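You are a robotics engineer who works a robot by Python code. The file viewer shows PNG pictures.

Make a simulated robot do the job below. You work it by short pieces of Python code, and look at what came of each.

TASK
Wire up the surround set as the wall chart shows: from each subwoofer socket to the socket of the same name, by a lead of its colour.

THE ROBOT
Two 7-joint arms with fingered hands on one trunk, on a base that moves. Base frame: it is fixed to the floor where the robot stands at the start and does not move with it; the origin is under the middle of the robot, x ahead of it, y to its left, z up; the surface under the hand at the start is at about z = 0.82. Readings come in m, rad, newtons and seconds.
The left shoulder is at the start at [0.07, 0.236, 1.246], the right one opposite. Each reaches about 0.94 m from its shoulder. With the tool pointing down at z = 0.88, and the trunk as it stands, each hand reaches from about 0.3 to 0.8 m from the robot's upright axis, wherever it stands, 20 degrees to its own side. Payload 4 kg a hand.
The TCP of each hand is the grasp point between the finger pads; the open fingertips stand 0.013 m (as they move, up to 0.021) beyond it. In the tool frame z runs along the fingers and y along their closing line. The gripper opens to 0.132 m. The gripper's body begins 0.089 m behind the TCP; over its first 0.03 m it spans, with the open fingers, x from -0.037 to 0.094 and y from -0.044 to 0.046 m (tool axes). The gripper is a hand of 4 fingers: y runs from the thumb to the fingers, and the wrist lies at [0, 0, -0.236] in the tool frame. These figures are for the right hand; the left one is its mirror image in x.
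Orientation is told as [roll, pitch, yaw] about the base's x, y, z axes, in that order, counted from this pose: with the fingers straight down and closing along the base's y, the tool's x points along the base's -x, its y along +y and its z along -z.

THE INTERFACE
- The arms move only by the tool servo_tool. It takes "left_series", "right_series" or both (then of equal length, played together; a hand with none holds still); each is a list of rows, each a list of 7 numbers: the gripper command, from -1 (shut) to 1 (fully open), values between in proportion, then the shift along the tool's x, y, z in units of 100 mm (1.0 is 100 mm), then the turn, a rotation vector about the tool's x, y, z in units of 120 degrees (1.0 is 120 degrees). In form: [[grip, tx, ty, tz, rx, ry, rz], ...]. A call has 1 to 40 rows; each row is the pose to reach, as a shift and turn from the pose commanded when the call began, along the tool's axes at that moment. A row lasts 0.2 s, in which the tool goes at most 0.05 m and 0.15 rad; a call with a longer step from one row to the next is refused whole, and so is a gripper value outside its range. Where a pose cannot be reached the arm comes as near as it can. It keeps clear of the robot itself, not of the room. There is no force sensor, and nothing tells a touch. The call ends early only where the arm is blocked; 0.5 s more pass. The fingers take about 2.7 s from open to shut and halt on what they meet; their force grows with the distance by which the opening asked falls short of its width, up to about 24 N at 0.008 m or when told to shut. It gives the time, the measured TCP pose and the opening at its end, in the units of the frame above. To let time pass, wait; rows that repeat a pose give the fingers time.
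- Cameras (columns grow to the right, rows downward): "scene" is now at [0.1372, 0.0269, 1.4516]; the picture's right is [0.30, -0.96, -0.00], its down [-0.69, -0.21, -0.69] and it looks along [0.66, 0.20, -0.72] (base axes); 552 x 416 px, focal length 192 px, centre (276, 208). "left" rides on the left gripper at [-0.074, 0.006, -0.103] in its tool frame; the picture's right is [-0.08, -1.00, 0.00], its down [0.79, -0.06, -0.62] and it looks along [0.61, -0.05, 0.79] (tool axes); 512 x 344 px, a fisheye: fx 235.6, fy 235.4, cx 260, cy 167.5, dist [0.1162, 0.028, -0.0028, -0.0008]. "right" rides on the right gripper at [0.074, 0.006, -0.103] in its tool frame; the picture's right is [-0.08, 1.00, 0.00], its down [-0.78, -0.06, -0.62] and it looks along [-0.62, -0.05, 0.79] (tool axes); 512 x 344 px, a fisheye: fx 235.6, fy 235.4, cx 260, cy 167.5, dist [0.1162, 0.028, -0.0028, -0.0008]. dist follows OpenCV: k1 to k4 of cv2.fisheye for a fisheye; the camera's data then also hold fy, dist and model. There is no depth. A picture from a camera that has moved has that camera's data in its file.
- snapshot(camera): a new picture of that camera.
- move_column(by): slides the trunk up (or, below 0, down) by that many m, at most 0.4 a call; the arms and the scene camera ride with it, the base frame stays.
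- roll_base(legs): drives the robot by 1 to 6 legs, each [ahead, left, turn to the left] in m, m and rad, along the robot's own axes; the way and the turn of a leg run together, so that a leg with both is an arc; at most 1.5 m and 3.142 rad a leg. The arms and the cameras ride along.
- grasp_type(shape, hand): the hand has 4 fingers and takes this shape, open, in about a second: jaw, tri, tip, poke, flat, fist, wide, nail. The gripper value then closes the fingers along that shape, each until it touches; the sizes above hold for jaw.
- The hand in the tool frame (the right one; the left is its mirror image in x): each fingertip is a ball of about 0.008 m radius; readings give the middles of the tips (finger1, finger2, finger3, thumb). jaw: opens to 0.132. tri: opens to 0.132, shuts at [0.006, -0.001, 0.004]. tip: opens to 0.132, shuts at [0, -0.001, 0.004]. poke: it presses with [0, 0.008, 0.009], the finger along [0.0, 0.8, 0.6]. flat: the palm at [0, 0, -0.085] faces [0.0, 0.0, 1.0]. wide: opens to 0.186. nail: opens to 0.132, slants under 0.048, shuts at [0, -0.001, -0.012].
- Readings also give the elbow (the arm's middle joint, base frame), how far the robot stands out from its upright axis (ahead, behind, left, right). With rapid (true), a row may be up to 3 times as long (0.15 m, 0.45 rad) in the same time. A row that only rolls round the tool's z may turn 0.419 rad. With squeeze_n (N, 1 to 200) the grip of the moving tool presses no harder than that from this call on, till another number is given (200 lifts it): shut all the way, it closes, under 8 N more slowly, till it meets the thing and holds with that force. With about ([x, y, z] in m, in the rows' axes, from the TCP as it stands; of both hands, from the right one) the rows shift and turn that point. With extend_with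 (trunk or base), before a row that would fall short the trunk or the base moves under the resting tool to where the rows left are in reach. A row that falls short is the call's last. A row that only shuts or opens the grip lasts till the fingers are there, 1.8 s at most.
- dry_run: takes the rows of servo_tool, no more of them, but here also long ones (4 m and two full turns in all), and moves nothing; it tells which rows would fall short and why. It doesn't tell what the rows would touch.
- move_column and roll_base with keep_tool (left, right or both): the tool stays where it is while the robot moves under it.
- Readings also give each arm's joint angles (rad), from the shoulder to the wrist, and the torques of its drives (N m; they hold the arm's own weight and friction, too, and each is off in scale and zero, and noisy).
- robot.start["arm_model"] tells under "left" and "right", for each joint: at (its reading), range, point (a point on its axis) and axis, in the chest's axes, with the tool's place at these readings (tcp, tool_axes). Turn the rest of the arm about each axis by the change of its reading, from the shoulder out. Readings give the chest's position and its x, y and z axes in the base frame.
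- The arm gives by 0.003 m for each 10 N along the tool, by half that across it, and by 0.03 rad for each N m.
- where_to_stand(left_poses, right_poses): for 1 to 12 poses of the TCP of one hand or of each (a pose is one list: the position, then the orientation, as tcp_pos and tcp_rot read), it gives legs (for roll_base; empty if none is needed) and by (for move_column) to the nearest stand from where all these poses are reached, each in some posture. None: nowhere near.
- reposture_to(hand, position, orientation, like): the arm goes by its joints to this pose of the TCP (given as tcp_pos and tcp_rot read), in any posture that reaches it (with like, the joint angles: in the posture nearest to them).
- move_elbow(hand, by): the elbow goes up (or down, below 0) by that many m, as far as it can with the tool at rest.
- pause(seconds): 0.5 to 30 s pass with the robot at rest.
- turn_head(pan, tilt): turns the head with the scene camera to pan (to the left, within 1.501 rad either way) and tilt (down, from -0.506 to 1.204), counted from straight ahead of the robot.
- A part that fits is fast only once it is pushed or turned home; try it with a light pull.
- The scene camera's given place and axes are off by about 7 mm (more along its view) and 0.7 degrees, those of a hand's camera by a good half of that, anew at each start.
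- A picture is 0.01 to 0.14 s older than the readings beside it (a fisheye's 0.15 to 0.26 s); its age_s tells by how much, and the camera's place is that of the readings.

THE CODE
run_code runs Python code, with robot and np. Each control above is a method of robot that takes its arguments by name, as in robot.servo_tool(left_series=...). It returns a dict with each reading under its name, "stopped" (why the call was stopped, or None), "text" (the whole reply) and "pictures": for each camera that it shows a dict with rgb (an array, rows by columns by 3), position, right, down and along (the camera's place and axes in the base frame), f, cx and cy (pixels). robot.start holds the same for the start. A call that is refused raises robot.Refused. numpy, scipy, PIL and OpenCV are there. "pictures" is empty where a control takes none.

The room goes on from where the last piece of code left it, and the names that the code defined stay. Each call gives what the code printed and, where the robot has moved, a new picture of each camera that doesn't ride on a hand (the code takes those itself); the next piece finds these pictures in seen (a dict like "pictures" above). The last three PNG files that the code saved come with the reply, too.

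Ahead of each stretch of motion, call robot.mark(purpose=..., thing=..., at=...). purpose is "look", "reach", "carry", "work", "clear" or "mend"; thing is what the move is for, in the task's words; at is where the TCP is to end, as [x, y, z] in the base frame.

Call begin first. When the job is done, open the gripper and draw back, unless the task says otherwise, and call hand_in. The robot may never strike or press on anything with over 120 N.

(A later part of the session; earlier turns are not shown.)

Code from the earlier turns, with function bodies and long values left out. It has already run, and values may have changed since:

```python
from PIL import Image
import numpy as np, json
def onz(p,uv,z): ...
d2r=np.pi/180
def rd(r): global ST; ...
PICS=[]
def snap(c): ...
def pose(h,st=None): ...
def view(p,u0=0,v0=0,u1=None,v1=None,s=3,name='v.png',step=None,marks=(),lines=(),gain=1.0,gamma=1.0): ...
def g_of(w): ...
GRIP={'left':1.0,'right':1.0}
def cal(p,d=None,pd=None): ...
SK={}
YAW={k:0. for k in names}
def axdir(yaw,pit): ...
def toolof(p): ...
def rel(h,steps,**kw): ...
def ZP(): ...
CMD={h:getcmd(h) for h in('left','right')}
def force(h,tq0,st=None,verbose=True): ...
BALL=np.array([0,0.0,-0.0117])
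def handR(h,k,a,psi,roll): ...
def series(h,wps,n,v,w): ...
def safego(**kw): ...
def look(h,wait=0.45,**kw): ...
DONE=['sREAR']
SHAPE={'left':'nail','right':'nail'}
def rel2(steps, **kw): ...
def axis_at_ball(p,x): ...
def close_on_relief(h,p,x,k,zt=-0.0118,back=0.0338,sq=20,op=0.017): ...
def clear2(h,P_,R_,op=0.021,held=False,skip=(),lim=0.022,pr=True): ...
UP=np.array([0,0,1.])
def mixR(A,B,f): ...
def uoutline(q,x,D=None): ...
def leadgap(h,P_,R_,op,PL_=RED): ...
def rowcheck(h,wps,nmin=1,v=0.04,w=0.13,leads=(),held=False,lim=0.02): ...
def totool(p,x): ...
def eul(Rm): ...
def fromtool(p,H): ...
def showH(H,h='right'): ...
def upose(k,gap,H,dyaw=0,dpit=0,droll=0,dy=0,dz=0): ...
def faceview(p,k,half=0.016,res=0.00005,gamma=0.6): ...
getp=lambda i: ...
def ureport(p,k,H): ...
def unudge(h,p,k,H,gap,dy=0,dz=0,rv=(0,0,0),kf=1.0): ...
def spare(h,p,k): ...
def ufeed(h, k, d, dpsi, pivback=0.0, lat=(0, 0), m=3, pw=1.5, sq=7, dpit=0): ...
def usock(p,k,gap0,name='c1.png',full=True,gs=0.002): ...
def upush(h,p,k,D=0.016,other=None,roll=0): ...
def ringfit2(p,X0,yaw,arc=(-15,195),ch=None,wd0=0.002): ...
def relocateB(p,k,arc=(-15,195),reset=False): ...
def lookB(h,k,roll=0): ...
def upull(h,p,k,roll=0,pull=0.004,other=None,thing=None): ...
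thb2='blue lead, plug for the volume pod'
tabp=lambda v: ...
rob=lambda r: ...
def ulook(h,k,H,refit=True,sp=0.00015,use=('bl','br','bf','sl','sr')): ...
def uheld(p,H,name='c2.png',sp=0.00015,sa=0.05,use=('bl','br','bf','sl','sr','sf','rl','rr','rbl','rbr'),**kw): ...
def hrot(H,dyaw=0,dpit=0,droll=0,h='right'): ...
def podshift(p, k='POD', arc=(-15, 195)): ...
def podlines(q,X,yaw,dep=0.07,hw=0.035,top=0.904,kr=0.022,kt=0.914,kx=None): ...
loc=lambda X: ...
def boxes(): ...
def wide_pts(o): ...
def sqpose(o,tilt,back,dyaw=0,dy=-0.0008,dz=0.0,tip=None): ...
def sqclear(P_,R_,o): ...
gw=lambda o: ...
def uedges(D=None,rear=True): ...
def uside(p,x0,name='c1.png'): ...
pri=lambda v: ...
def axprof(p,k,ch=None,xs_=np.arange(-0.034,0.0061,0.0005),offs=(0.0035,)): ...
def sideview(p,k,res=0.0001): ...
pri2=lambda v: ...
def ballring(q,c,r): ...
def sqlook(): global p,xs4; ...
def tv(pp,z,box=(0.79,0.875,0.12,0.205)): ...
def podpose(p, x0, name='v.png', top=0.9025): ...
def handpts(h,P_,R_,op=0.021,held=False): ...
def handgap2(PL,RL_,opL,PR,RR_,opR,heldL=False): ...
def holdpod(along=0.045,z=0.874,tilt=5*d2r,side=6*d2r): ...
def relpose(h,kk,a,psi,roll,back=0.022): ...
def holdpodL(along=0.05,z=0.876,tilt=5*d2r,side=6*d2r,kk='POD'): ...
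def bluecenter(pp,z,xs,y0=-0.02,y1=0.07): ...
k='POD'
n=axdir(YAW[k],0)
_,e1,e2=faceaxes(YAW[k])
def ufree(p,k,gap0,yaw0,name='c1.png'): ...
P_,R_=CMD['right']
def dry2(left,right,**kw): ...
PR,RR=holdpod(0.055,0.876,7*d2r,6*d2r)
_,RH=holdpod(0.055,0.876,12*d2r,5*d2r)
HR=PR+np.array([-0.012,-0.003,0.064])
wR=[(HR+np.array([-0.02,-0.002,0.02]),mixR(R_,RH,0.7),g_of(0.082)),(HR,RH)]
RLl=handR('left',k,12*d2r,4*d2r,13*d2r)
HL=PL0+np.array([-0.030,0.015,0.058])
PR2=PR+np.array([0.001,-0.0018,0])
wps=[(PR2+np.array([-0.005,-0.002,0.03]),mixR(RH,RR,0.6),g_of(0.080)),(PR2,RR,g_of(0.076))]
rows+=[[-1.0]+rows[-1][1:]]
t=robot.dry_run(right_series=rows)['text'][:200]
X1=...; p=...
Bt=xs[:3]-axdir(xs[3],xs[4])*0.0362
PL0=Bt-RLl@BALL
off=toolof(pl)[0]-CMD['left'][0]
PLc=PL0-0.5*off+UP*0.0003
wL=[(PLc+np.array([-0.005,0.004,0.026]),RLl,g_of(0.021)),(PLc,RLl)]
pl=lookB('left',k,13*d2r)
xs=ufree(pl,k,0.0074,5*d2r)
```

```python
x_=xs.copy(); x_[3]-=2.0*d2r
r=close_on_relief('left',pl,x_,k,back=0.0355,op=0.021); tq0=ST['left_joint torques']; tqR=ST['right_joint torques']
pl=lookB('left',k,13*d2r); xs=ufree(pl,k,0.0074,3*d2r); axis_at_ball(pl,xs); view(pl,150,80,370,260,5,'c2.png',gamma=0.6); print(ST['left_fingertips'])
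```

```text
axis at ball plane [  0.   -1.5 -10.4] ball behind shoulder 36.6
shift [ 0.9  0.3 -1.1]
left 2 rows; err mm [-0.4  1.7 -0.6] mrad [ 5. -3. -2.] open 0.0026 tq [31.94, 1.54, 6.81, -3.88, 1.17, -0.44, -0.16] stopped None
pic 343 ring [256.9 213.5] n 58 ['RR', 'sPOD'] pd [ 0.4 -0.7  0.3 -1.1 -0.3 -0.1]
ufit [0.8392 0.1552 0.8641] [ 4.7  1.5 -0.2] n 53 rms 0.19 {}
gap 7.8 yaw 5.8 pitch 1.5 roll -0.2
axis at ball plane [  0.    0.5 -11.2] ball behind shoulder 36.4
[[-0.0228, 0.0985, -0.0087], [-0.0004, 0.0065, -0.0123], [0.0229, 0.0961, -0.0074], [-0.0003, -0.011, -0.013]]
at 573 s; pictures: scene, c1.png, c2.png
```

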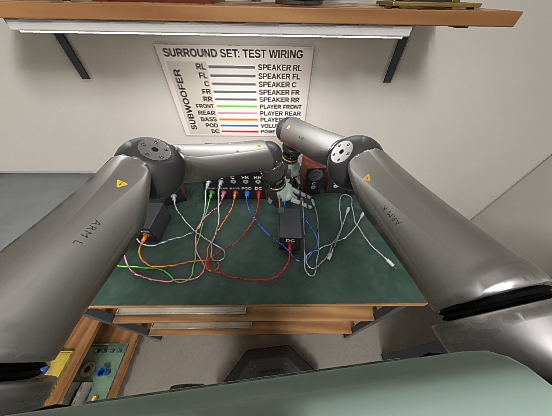

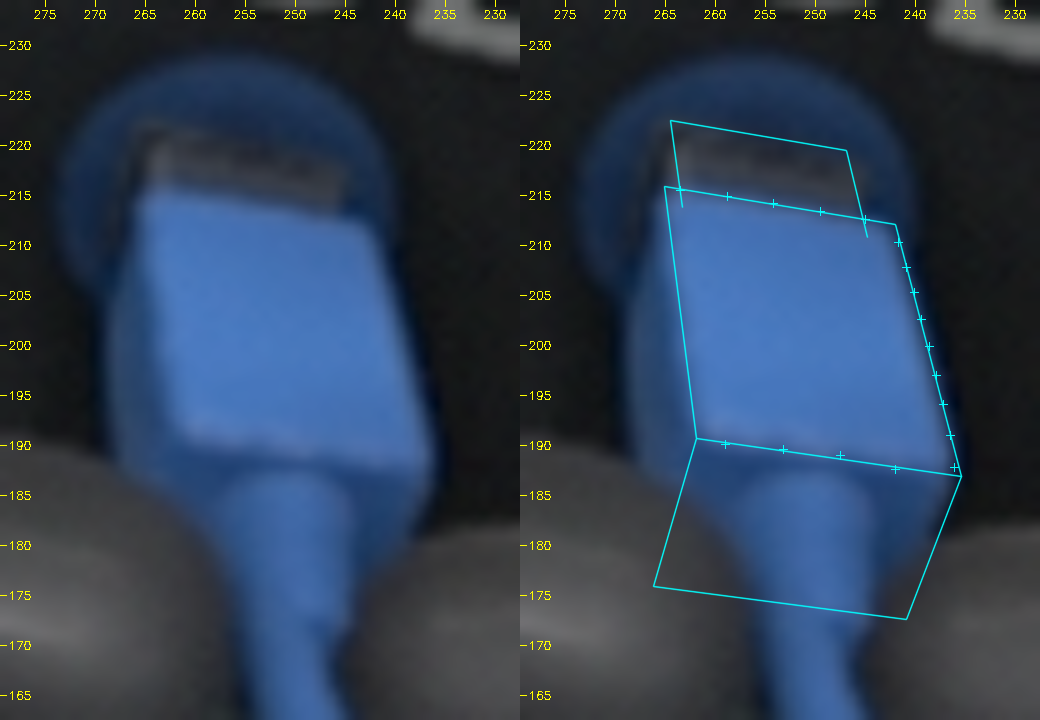

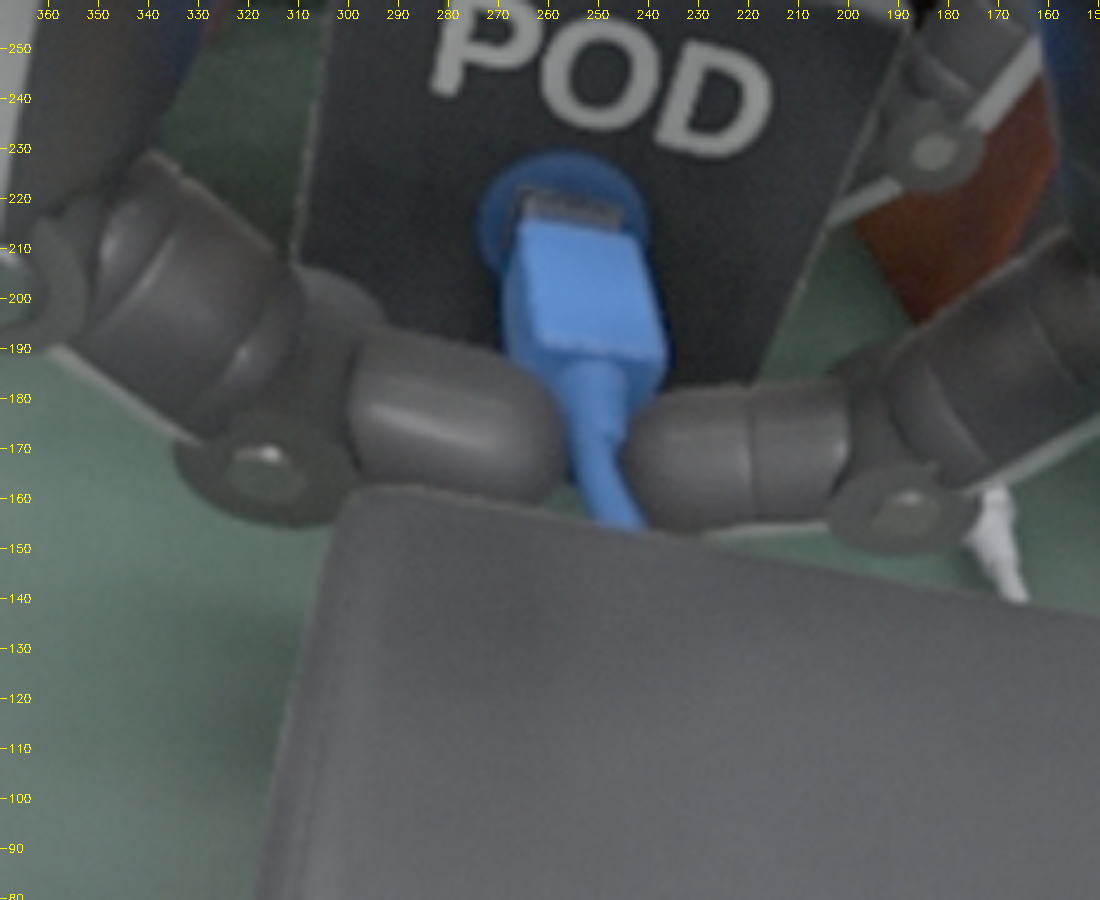

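```python
robot.mark(purpose='work',thing=thb2,at=[float(a) for a in CMD['left'][0]+n*0.01+e1*0.004])
r=rel('left',[(-1,e1*0.002+n*0.0008+UP*0.0003),(-1,e1*0.0038+n*0.002+UP*0.0006),(-1,e1*0.0045+n*0.0038+UP*0.0007)],squeeze_n=20)
force('left',tq0); force('right',tqR)
pl=lookB('left',k,13*d2r); xs=ufree(pl,k,0.0068,1*d2r); axis_at_ball(pl,xs); view(pl,150,80,370,260,5,'c2.png',gamma=0.6); print(ST['left_fingertips'])
```

```text
left 3 rows; err mm [-0.3  1.  -0.9] mrad [ 4. -2. -4.] open 0.0018 tq [33.13, 2.04, 6.05, -6.27, 1.17, -0.75, -0.11] stopped None
force on world N [1.4 1.  1.5] res [-0.22 -0.6  -0.62 -1.38  0.02  0.11  0.05]
force on world N [-1.6 -0.4  0. ] res [ 0.41 -0.85 -0.05  0.27 -0.03 -0.05 -0.05]
pic 344 ring [250.7 210.6] n 59 ['FR', 'RR', 'sPOD'] pd [-1.   0.  -0.5 -0.7  0.2  1.3]
ufit [0.8416 0.1564 0.8644] [-1.6 -1.   0.1] n 52 rms 0.18 {}
gap 5.5 yaw -0.5 pitch -1.0 roll 0.1
axis at ball plane [  0.    0.  -13.5] ball behind shoulder 36.2
[[-0.023, 0.0842, 0.0022], [-0.0004, 0.0065, -0.0123], [0.0228, 0.0879, -0.0009], [-0.0004, -0.0094, -0.0136]]
at 574 s; pictures: scene, c1.png, c2.png
```

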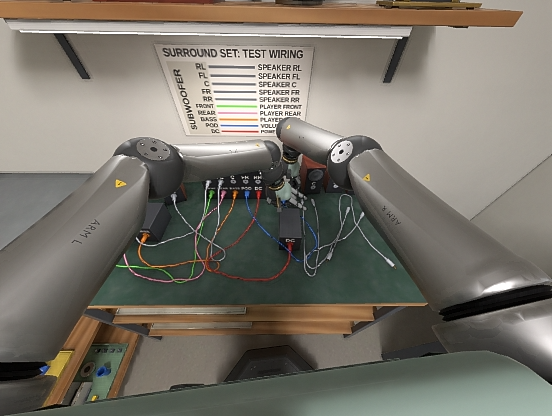

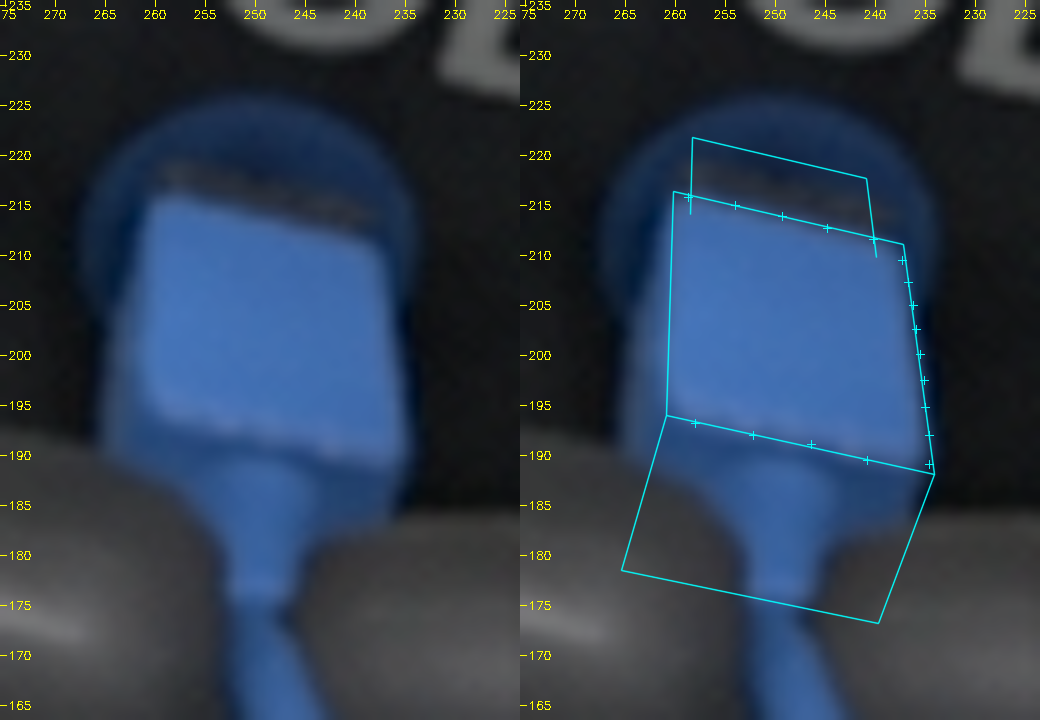

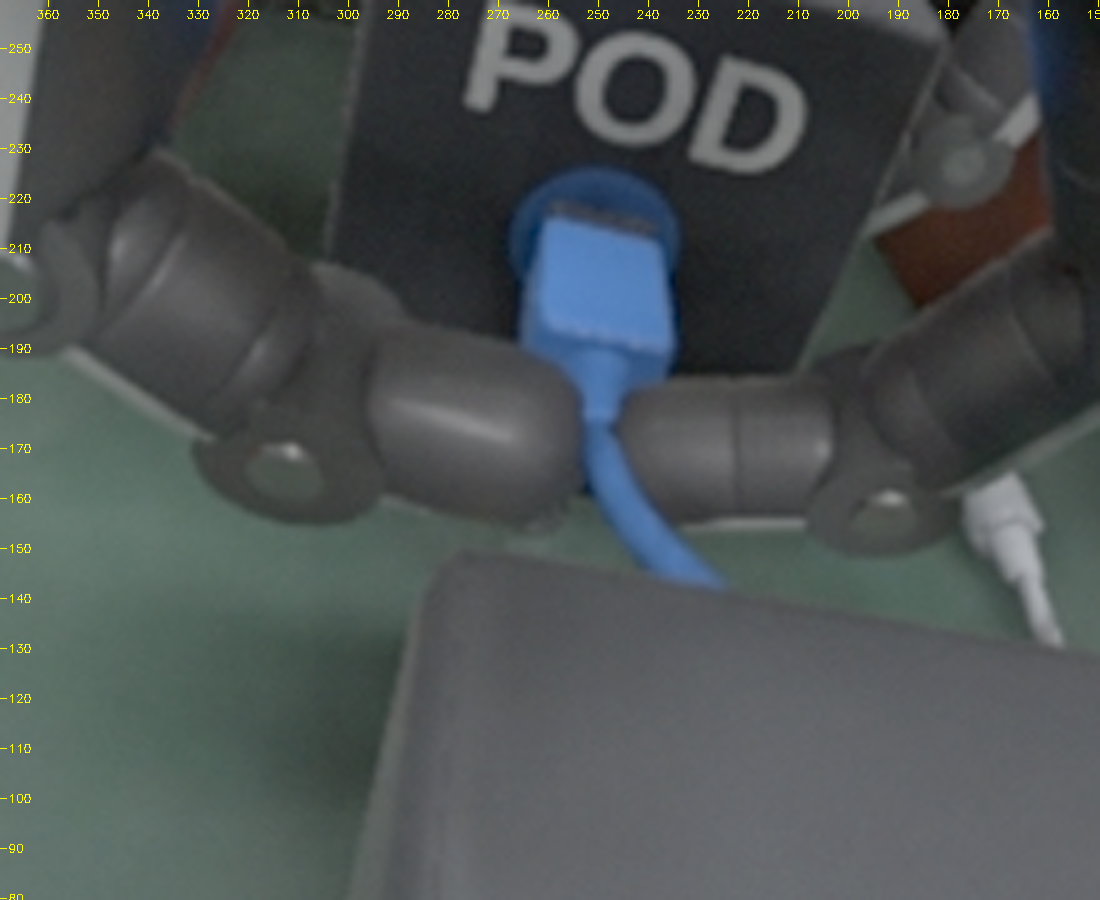

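```python
P0=toolof(pl)[0]; D=0.0155
robot.mark(purpose='work',thing=thb2,at=[float(a) for a in P0+n*0.008])
st={'left':[(-1,n*D*f+UP*0.0004*f) for f in(0.18,0.38,0.58,0.76,0.9,1)],'right':[(-1,-n*0.0045*f) for f in(0.15,0.3,0.5,0.7,0.85,1)]}
r=rel2(st,squeeze_n=22); FL_=force('left',tq0); FR_=force('right',tqR)
pl=look('left',keep=False); 
try: X1=podshift(pl,arc=(-28,182))
except Exception as e: print(e)
view(pl,150,80,370,260,5,'c2.png',gamma=0.6); view(pl,220,165,285,230,14,'c1.png',gamma=0.6); print(ST['left_fingertips'],((toolof(pl)[0]-P0)*1000).round(1))
```

```text
left 6 rows; err mm [-6.1 -1.5 -3.6] open 0.0017 stopped None
right 6 rows; err mm [ 6.6 -2.2  2.3] open 0.0648 stopped None
force on world N [14.6  0.1  8.7] res [-0.67 -2.09 -1.52 -3.23  0.02  0.23  0.  ]
force on world N [-17.1   2.2   0.4] res [ 1.23 -0.28  0.83  1.37 -0.06 -0.14 -0.09]
pic 345 pd [-0.2 -0.1  0.1 -1.4 -0.1  0.2] {'FR': [-0.0, 0.0], 'RR': [-0.0, 0.1], 'sPOD': [0.0, -0.1]}
ring [252.  202.4] 34 ['FR', 'RR', 'sPOD'] shift mm [-3.2 -0.8  0. ]
[[-0.023, 0.0842, 0.0022], [-0.0004, 0.0065, -0.0123], [0.0228, 0.0879, -0.0009], [-0.0004, -0.0094, -0.0136]] [10.5 -2.6 -1.7]
at 576 s; pictures: scene, c2.png, c1.png
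```

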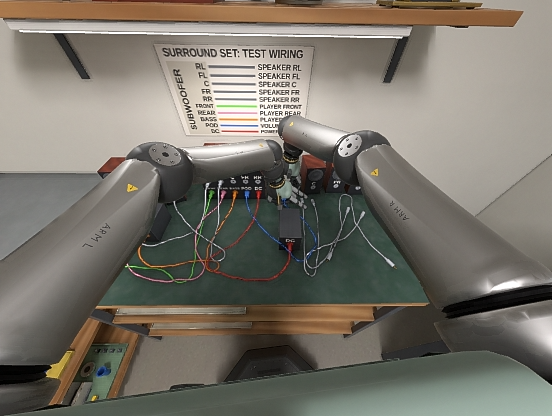

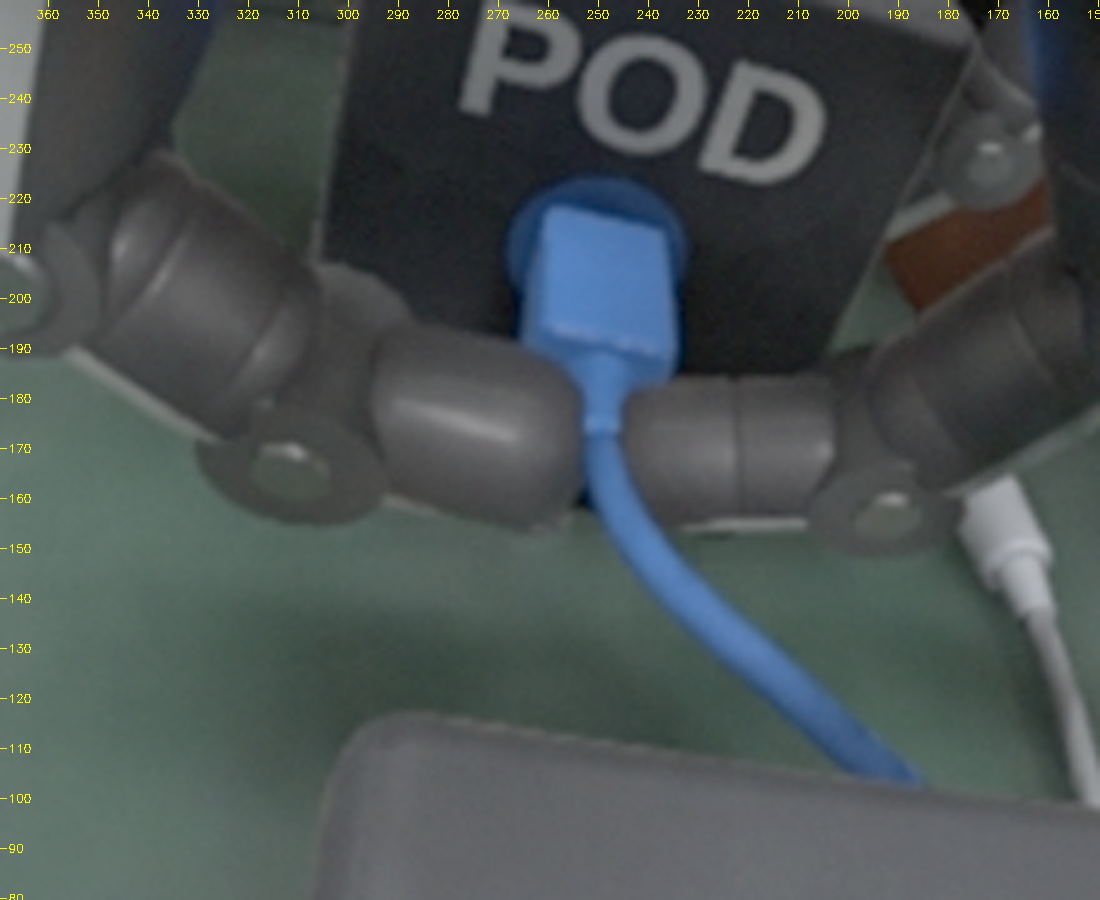

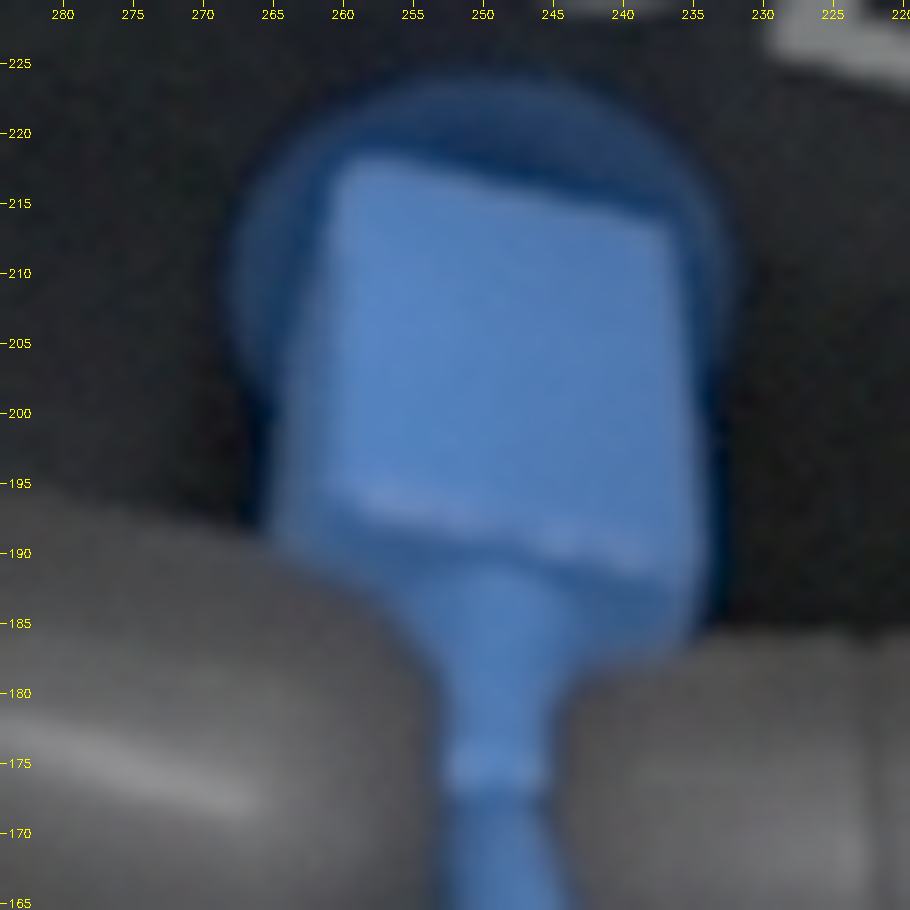

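```python
sk_=SK[k].copy(); SK[k]=onz(cal(pl),np.array([250.3,208.8]),sk_[2]); print(((SK[k]-sk_)*1000).round(1))
X1=podshift(pl,arc=(-28,182)); SK[k]=X1.copy(); relocateB(pl,k,(-28,182))
xs=ufree(pl,k,0.0,0); axis_at_ball(pl,xs); P_,R_=toolof(pl); print('ball from face',((SK[k]-P_-R_@BALL)@n*1000).round(1), SK[k])
```

```text
[ 5.  -2.2  0. ]
ring [250.2 208.1] 59 ['FR', 'RR', 'sPOD'] shift mm [-0.9 -0.   0. ]
pic 345 ring [250.2 208.1] n 59 ['FR', 'RR', 'sPOD'] pd [-0.2 -0.1  0.1 -1.3 -0.1  0.2]
ufit [0.8522 0.1539 0.8645] [-0.4  3.4  1. ] n 53 rms 0.17 {}
gap -1.1 yaw 0.7 pitch 3.4 roll 1.0
axis at ball plane [  0.    0.4 -12.2] ball behind shoulder 36.4
ball from face 35.2 [0.85117234 0.15382745 0.8642414 ]
at 576 s; pictures: c1.png
```

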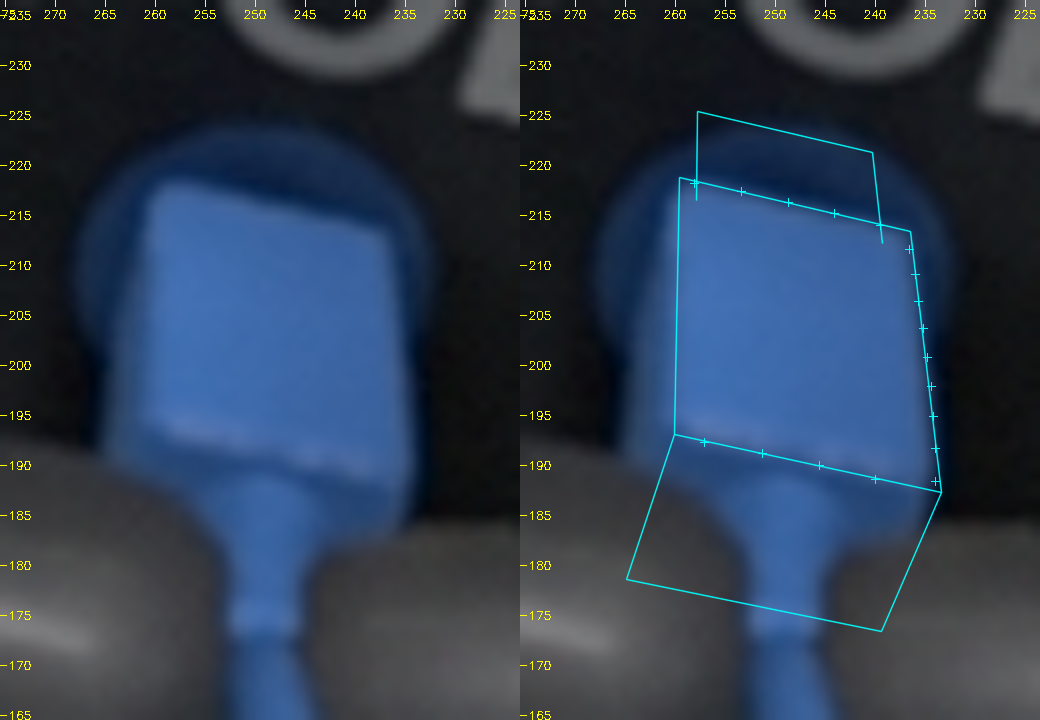

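```python
P1=toolof(pl)[0]
robot.mark(purpose='work',thing=thb2,at=[float(a) for a in P1-n*0.003])
st={'left':[(-1,-n*0.0105*f) for f in(0.4,0.8,1)],'right':[(-1,n*0.0065*f) for f in(0.4,0.8,1)]}
r=rel2(st); FL_=force('left',tq0); FR_=force('right',tqR)
pl=look('left',keep=False); SK[k]=SK[k]-n*0.002
X1=podshift(pl,arc=(-28,182)); SK[k]=X1.copy(); relocateB(pl,k,(-28,182))
xs=ufree(pl,k,0.0,0); axis_at_ball(pl,xs); P_,R_=toolof(pl); print('ball from face',((SK[k]-P_-R_@BALL)@n*1000).round(1), SK[k],((P_-P1)*1000).round(1))
```

```text
left 3 rows; err mm [ 1.3  0.5 -1.2] open 0.001 stopped None
right 3 rows; err mm [-0.6  0.   1.3] open 0.0647 stopped None
force on world N [0.  1.9 3.5] res [-0.19 -1.21 -0.9  -1.82  0.02  0.13 -0.02]
force on world N [-1.2 -0.5 -0.1] res [ 0.25 -1.05 -0.41  0.05 -0.02 -0.03 -0.11]
pic 346 pd [-0.   0.   0.1 -1.6 -0.2  0.7] {'FR': [-0.0, 0.1], 'RR': [-0.0, 0.1], 'sPOD': [0.0, -0.2]}
ring [250.8 205.9] 60 ['FR', 'RR', 'sPOD'] shift mm [1.6 2.  0. ]
pic 346 ring [250.8 205.9] n 60 ['FR', 'RR', 'sPOD'] pd [-0.   0.   0.1 -1.4 -0.2  0.6]
ufit [0.8519 0.1558 0.8644] [-0.6  0.4  1. ] n 53 rms 0.24 {}
gap -1.2 yaw 0.5 pitch 0.4 roll 1.0
axis at ball plane [  0.    0.5 -11.1] ball behind shoulder 39.0
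ball from face 37.8 [0.85076982 0.1558368  0.8642414 ] [-2.9  2.5  2.9]
at 576 s; pictures: scene, c1.png
```

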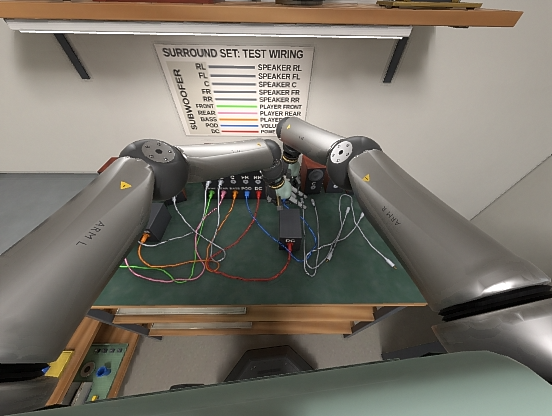

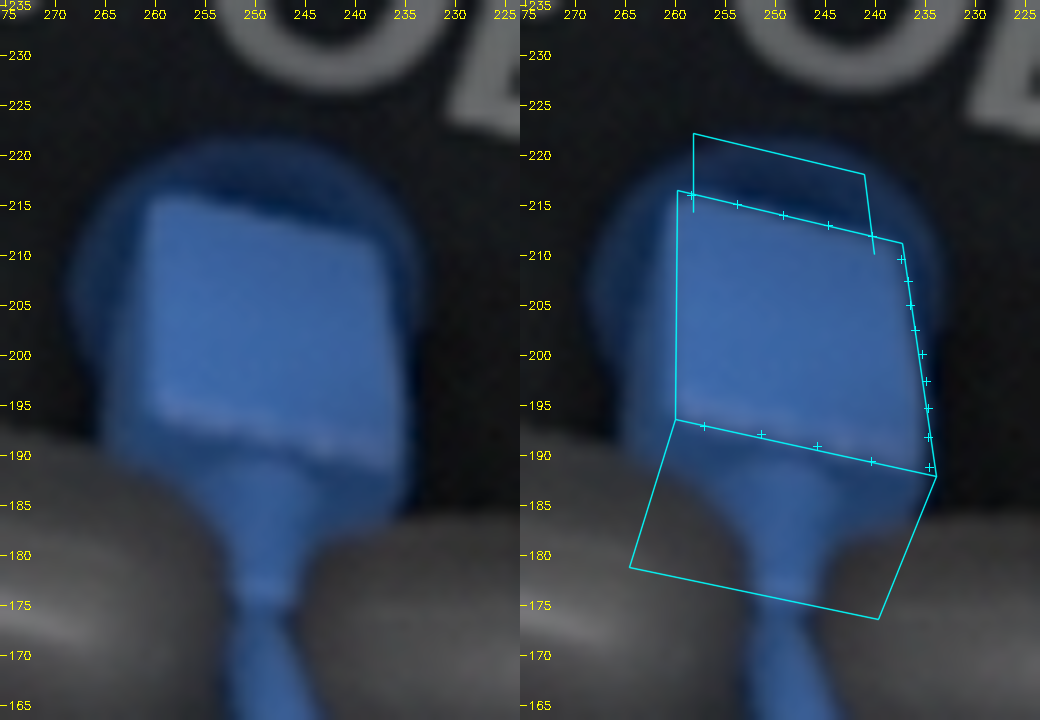

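```python
tqa=ST['left_joint torques']; tqb=ST['right_joint torques']; P1=toolof(pl)[0]
r=rel('left',[(-1,-n*0.002),(-1,-n*0.0038)]); force('left',tqa); force('right',tqb); force('left',tq0)
pl=look('left',keep=False)
X1=podshift(pl,arc=(-28,182)); SK[k]=X1.copy(); relocateB(pl,k,(-28,182))
xs=ufree(pl,k,0.0,0); axis_at_ball(pl,xs); P_,R_=toolof(pl); print('ball from face',((SK[k]-P_-R_@BALL)@n*1000).round(1), SK[k],((P_-P1)*1000).round(1))
```

```text
left 2 rows; err mm [3.8 1.2 0.9] mrad [ 5. -6. -2.] open 0.0008 tq [31.96, 0.85, 6.96, -2.03, 0.03, 0.52, -0.05] stopped None
force on world N [-6.2  1.2 -0.1] res [ 0.45  0.75  1.    2.18 -0.04 -0.19  0.13]
force on world N [ 5.2 -1.4 -1. ] res [ 0.53  0.02  0.63  0.56 -0.03 -0.06 -0.09]
force on world N [-6.1  3.1  3.3] res [ 0.3  -0.45  0.1   0.35 -0.02 -0.05  0.11]
pic 347 pd [ 0.5  0.  -0.5 -0.5  0.2  1. ] {'FR': [0.0, 0.1], 'RR': [0.0, 0.0], 'sPOD': [-0.1, -0.1]}
ring [251.2 205.2] 57 ['FR', 'RR', 'sPOD'] shift mm [-1.8  0.6  0. ]
pic 347 ring [251.2 205.2] n 58 ['FR', 'RR', 'sPOD'] pd [ 0.4  0.1 -0.5 -0.5  0.2  1. ]
ufit [0.8502 0.1565 0.8643] [-0.1 -0.8  0.8] n 53 rms 0.16 {}
gap -1.3 yaw 1.0 pitch -0.8 roll 0.8
axis at ball plane [  0.    0.7 -11.4] ball behind shoulder 38.9
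ball from face 37.6 [0.84894019 0.1564084  0.8642414 ] [-1.6  0.4  0.4]
at 577 s; pictures: scene, c1.png
```

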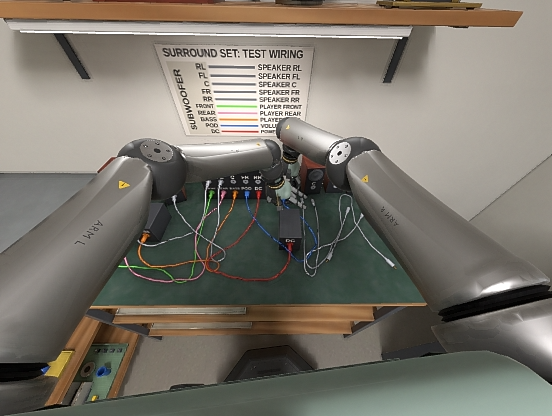

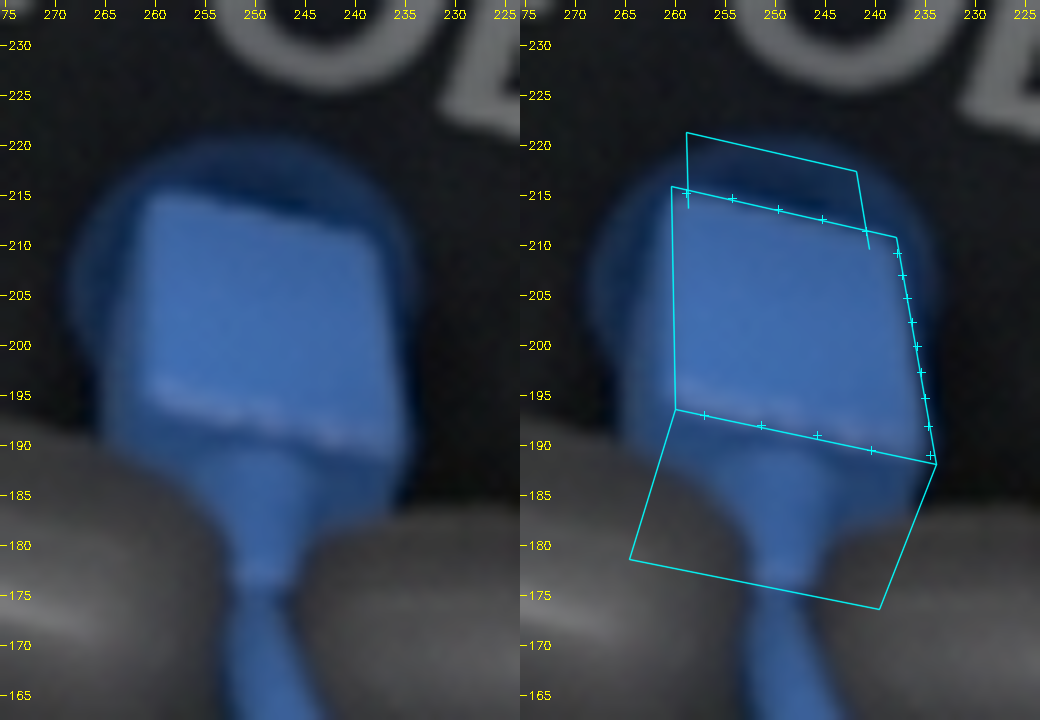

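```python
DONE.append('POD') if 'POD' not in DONE else None
ims=[]
for pid in(313,337):
    ims.append(np.concatenate([sideview(PICS[pid],kk) for kk in('sDC','sPOD','sBASS','sREAR','sFRONT')],0))
Image.fromarray(np.concatenate(ims,1)).save('c1.png'); print(ims[0].shape)
view(PICS[337],215,160,290,310,7,'c2.png',gamma=0.6); view(PICS[313],215,160,290,300,7,'c3.png',gamma=0.6)
```

```text
(1100, 500, 3)
at 577 s; pictures: c1.png, c2.png, c3.png
```

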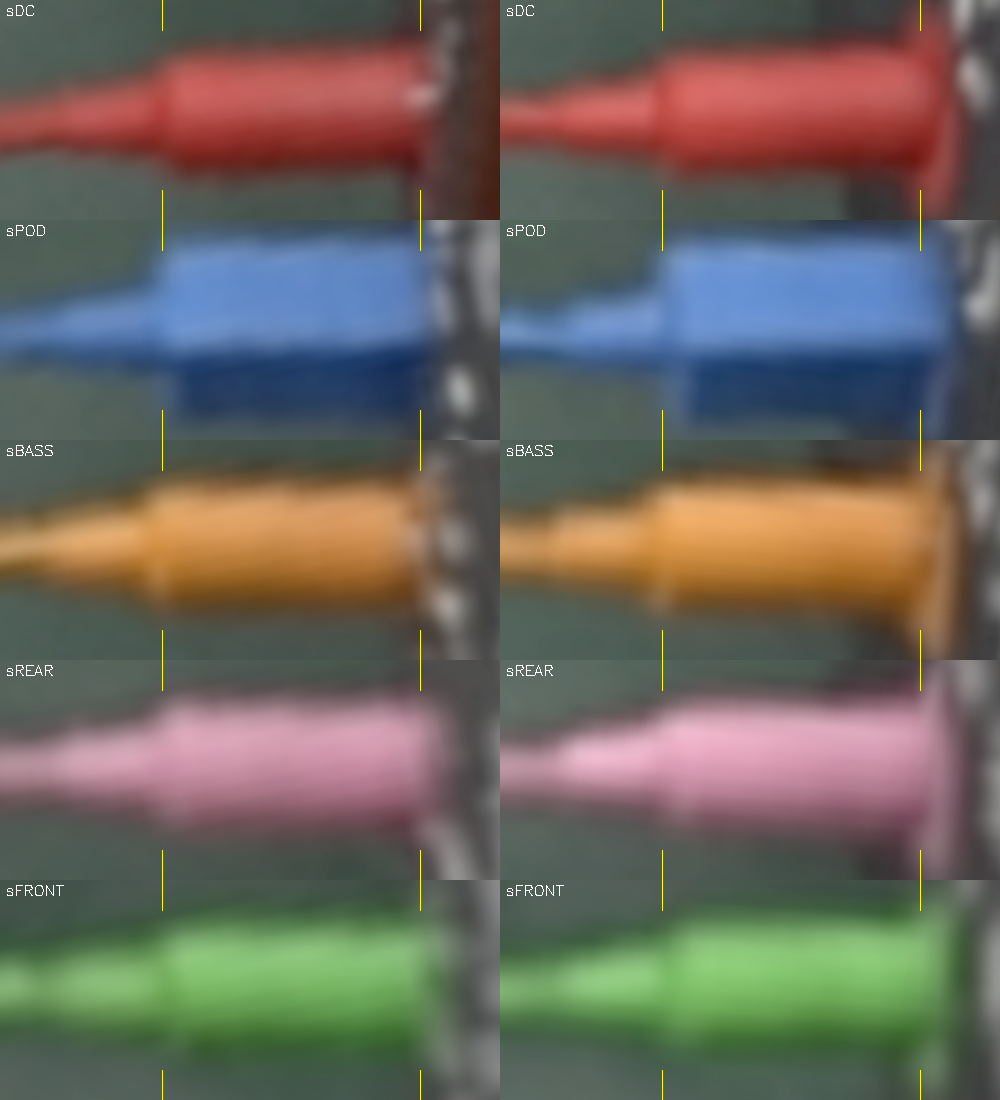

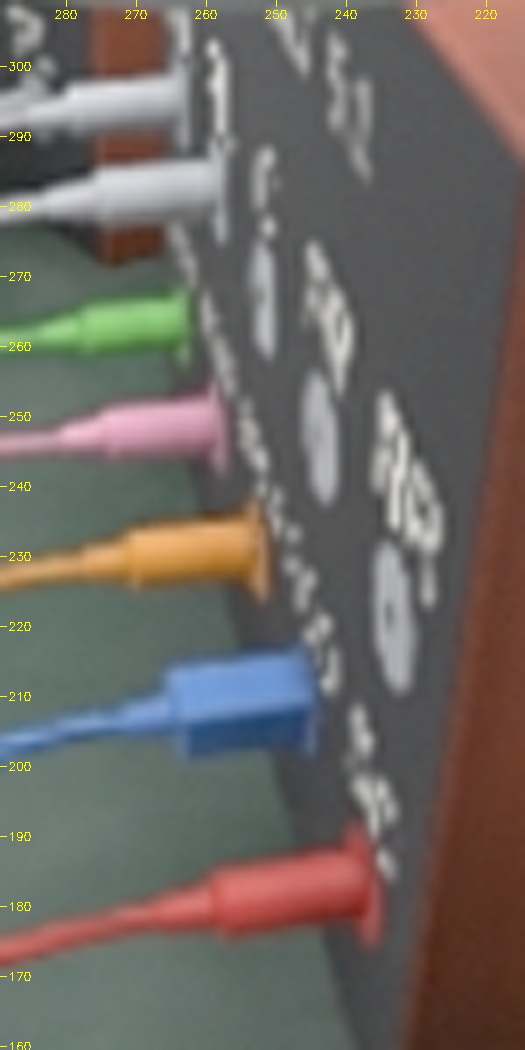

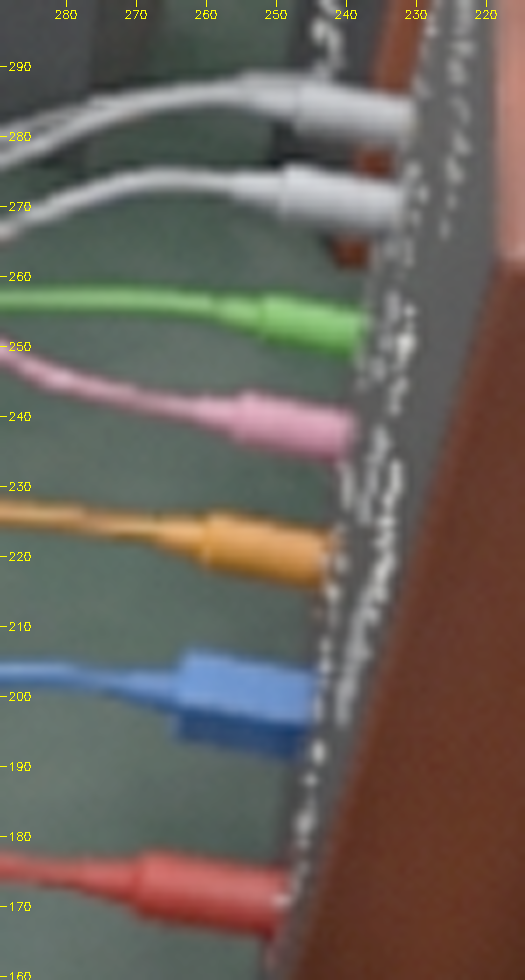

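```python
svs=dict(SHAPE); SHAPE['right']='nail'
for kk in('sBASS','sDC'):
  for h_ in('left','right'):
    out=[]
    for a in(14,20,26,32):
        for psi in(0,6,12,20):
            for roll in(-4,0,6,12,18):
                P0_,R0_=relpose(h_,kk,a,psi,roll,0.036); P1_,_=relpose(h_,kk,a,psi,roll,0.030)
                c0=clear2(h_,P0_,R0_,0.015,False,(kk,),0.05,False); c1=clear2(h_,P1_,R0_,0.003,True,(kk,),0.05,False)
                out.append((min(c0[0][0],c1[0][0]),a,psi,roll,c0[:3],c1[:3]))
    out.sort(key=lambda a:-a[0]); print(kk,h_)
    for o in out[:4]: print('   ',o)
SHAPE.update(svs)
```

```text
sBASS left
    (0, 32, 6, 6, [(0, 'plug sREAR', 'thDP3'), (5, 'plug sDC', 'f1'), (5, 'plug sFL', 'thPK6')], [(0, 'plug sFL', 'thPK6'), (3, 'plug sDC', 'f3'), (4, 'plug sREAR', 'thDP3')])
    (-3, 26, 0, 12, [(-3, 'plug sREAR', 'thDP3'), (2, 'plug sDC', 'f1'), (3, 'plug sFL', 'thPK6')], [(-3, 'plug sDC', 'f1'), (-3, 'plug sFL', 'thPK6'), (-2, 'sBASS', 'f3')])
    (-3, 32, 0, 0, [(-2, 'plug sDC', 'f3'), (3, 'plug sREAR', 'thD'), (5, 'plug sPOD', 'f2DP3')], [(-3, 'plug sDC', 'f3'), (-2, 'sBASS', 'f3'), (5, 'plug sFL', 'thPK3')])
    (-3, 32, 0, 12, [(-3, 'plug sREAR', 'thDP3'), (0, 'plug sDC', 'f1'), (9, 'plug sFL', 'body-25,-30,-105')], [(-3, 'plug sDC', 'f1'), (-2, 'sBASS', 'f3'), (2, 'plug sREAR', 'thDP3')])
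sBASS right
    (-2, 32, 20, 0, [(1, 'plug sFL', 'f3PK3'), (2, 'plug sFRONT', 'f3'), (2, 'plug sPOD', 'thD')], [(-2, 'plug sFL', 'f3PK3'), (-2, 'plug sFRONT', 'f3'), (5, 'plug sPOD', 'thDP3')])
    (-2, 32, 20, 6, [(-2, 'plug sFL', 'f3P'), (0, 'plug sPOD', 'thD'), (10, 'plug sREAR', 'f2D')], [(-2, 'plug sFL', 'f3P'), (2, 'plug sPOD', 'thDP3'), (6, 'plug sFRONT', 'f3')])
    (-4, 26, 20, 6, [(-4, 'plug sFL', 'f3P'), (0, 'plug sPOD', 'thD'), (10, 'plug sFRONT', 'f3')], [(-2, 'plug sFL', 'f3P'), (2, 'plug sPOD', 'thDP3'), (3, 'plug sFRONT', 'f3')])
    (-4, 32, 20, 12, [(-4, 'plug sPOD', 'thDP3'), (-2, 'plug sFL', 'f3P'), (13, 'plug sREAR', 'f2D')], [(-1, 'plug sFL', 'f3P'), (-1, 'plug sPOD', 'thDP3'), (15, 'plug sFRONT', 'f3')])
sDC left
    (0, 14, 20, 6, [(0, 'plug sPOD', 'thD'), (3, 'plug POD', 'f3'), (9, 'sBASS', 'body-25,-30,-105')], [(0, 'plug POD', 'f3'), (3, 'sBASS', 'body-25,-30,-105'), (4, 'plug sPOD', 'thDP3')])
    (0, 20, 20, 6, [(0, 'plug sPOD', 'thD'), (5, 'plug POD', 'f3'), (18, 'POD', 'f3DP3')], [(1, 'plug POD', 'f3'), (3, 'plug sPOD', 'thDP3'), (6, 'POD', 'f3')])
    (0, 26, 20, 6, [(0, 'plug sPOD', 'thD'), (8, 'plug POD', 'f3'), (18, 'sBASS', 'thD')], [(2, 'plug sPOD', 'thDP3'), (3, 'plug POD', 'f3'), (7, 'POD', 'f3')])
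    (0, 32, 20, 6, [(0, 'plug sPOD', 'thD'), (10, 'plug POD', 'f3'), (19, 'sBASS', 'thD')], [(2, 'plug sPOD', 'thDP3'), (5, 'plug POD', 'f3'), (7, 'POD', 'f3')])
sDC right
    (10, 26, 12, 12, [(11, 'POD', 'thP'), (11, 'plug sPOD', 'f2D'), (19, 'plug sBASS', 'f1')], [(10, 'plug sBASS', 'f1'), (11, 'POD', 'thP'), (16, 'plug sPOD', 'f2D')])
    (10, 32, 12, 18, [(12, 'POD', 'thP'), (14, 'plug sPOD', 'f2D'), (20, 'DC', 'body25,-30,-105')], [(10, 'plug sBASS', 'f1'), (12, 'POD', 'thP'), (18, 'plug sPOD', 'f2D')])
    (9, 26, 12, 18, [(9, 'POD', 'thP'), (15, 'plug sPOD', 'f2D'), (24, 'plug sBASS', 'f1')], [(10, 'POD', 'thP'), (12, 'plug sBASS', 'f1'), (17, 'sBASS', 'f3')])
    (8, 14, 6, 18, [(9, 'POD', 'thP'), (15, 'plug sPOD', 'f2D'), (17, 'sBASS', 'f3')], [(8, 'sBASS', 'f3'), (9, 'POD', 'thP'), (10, 'plug sBASS', 'f1')])
at 577 s; pictures: none, as the robot has not moved
```

```python
out=[]
for a in(30,34,38,42):
    for psi in(2,5,8,12):
        for roll in(0,3,6,9):
            P0_,R0_=relpose('left','sBASS',a,psi,roll,0.036); P1_,_=relpose('left','sBASS',a,psi,roll,0.030)
            c0=clear2('left',P0_,R0_,0.014,False,('sBASS',),0.05,False); c1=clear2('left',P1_,R0_,0.003,True,('sBASS',),0.05,False)
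            out.append((min(c0[0][0],c1[0][0]),a,psi,roll,c0[:3],c1[:3]))
out.sort(key=lambda a:-a[0])
for o in out[:6]: print('   ',o)
ps=snap('scene'); view(ps,170,160,300,290,7,'c1.png',gamma=0.7)
view(PICS[337],230,190,400,320,6,'c2.png',gamma=0.6); view(PICS[315],360,20,512,220,5,'c3.png',gamma=0.6)
```

```text
(1, 38, 5, 3, [(2, 'plug sREAR', 'thDP3'), (4, 'plug sDC', 'f1'), (6, 'plug sPOD', 'f2D')], [(1, 'plug sDC', 'f3'), (5, 'plug sREAR', 'thDP3'), (7, 'plug sFL', 'thPK6')])
    (1, 38, 12, 3, [(1, 'plug sREAR', 'thDP3'), (6, 'plug sFL', 'thPK6'), (7, 'plug sPOD', 'f2D')], [(1, 'plug sDC', 'f3'), (2, 'plug sFL', 'thPK6'), (5, 'plug sREAR', 'thDP3')])
    (1, 42, 2, 3, [(1, 'plug sDC', 'f1'), (1, 'plug sREAR', 'thDP3'), (6, 'plug sPOD', 'f2DP3')], [(2, 'plug sDC', 'f3'), (3, 'sBASS', 'f3'), (5, 'plug sREAR', 'thDP3')])
    (1, 42, 5, 3, [(1, 'plug sREAR', 'thDP3'), (4, 'plug sDC', 'f1'), (6, 'plug sPOD', 'f2DP3')], [(2, 'plug sDC', 'f3'), (5, 'plug sREAR', 'thDP3'), (8, 'sBASS', 'f3')])
    (1, 42, 8, 3, [(1, 'plug sREAR', 'thDP3'), (7, 'plug sPOD', 'f2D'), (9, 'plug sDC', 'f1')], [(2, 'plug sDC', 'f3'), (5, 'plug sREAR', 'thDP3'), (9, 'plug sFL', 'thPK6')])
    (1, 42, 12, 3, [(1, 'plug sREAR', 'thDP3'), (7, 'plug sPOD', 'f2D'), (10, 'plug sDC', 'f3')], [(2, 'plug sDC', 'f3'), (4, 'plug sREAR', 'thDP3'), (6, 'plug sFL', 'thPK6')])
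at 577 s; pictures: c1.png, c2.png, c3.png
```

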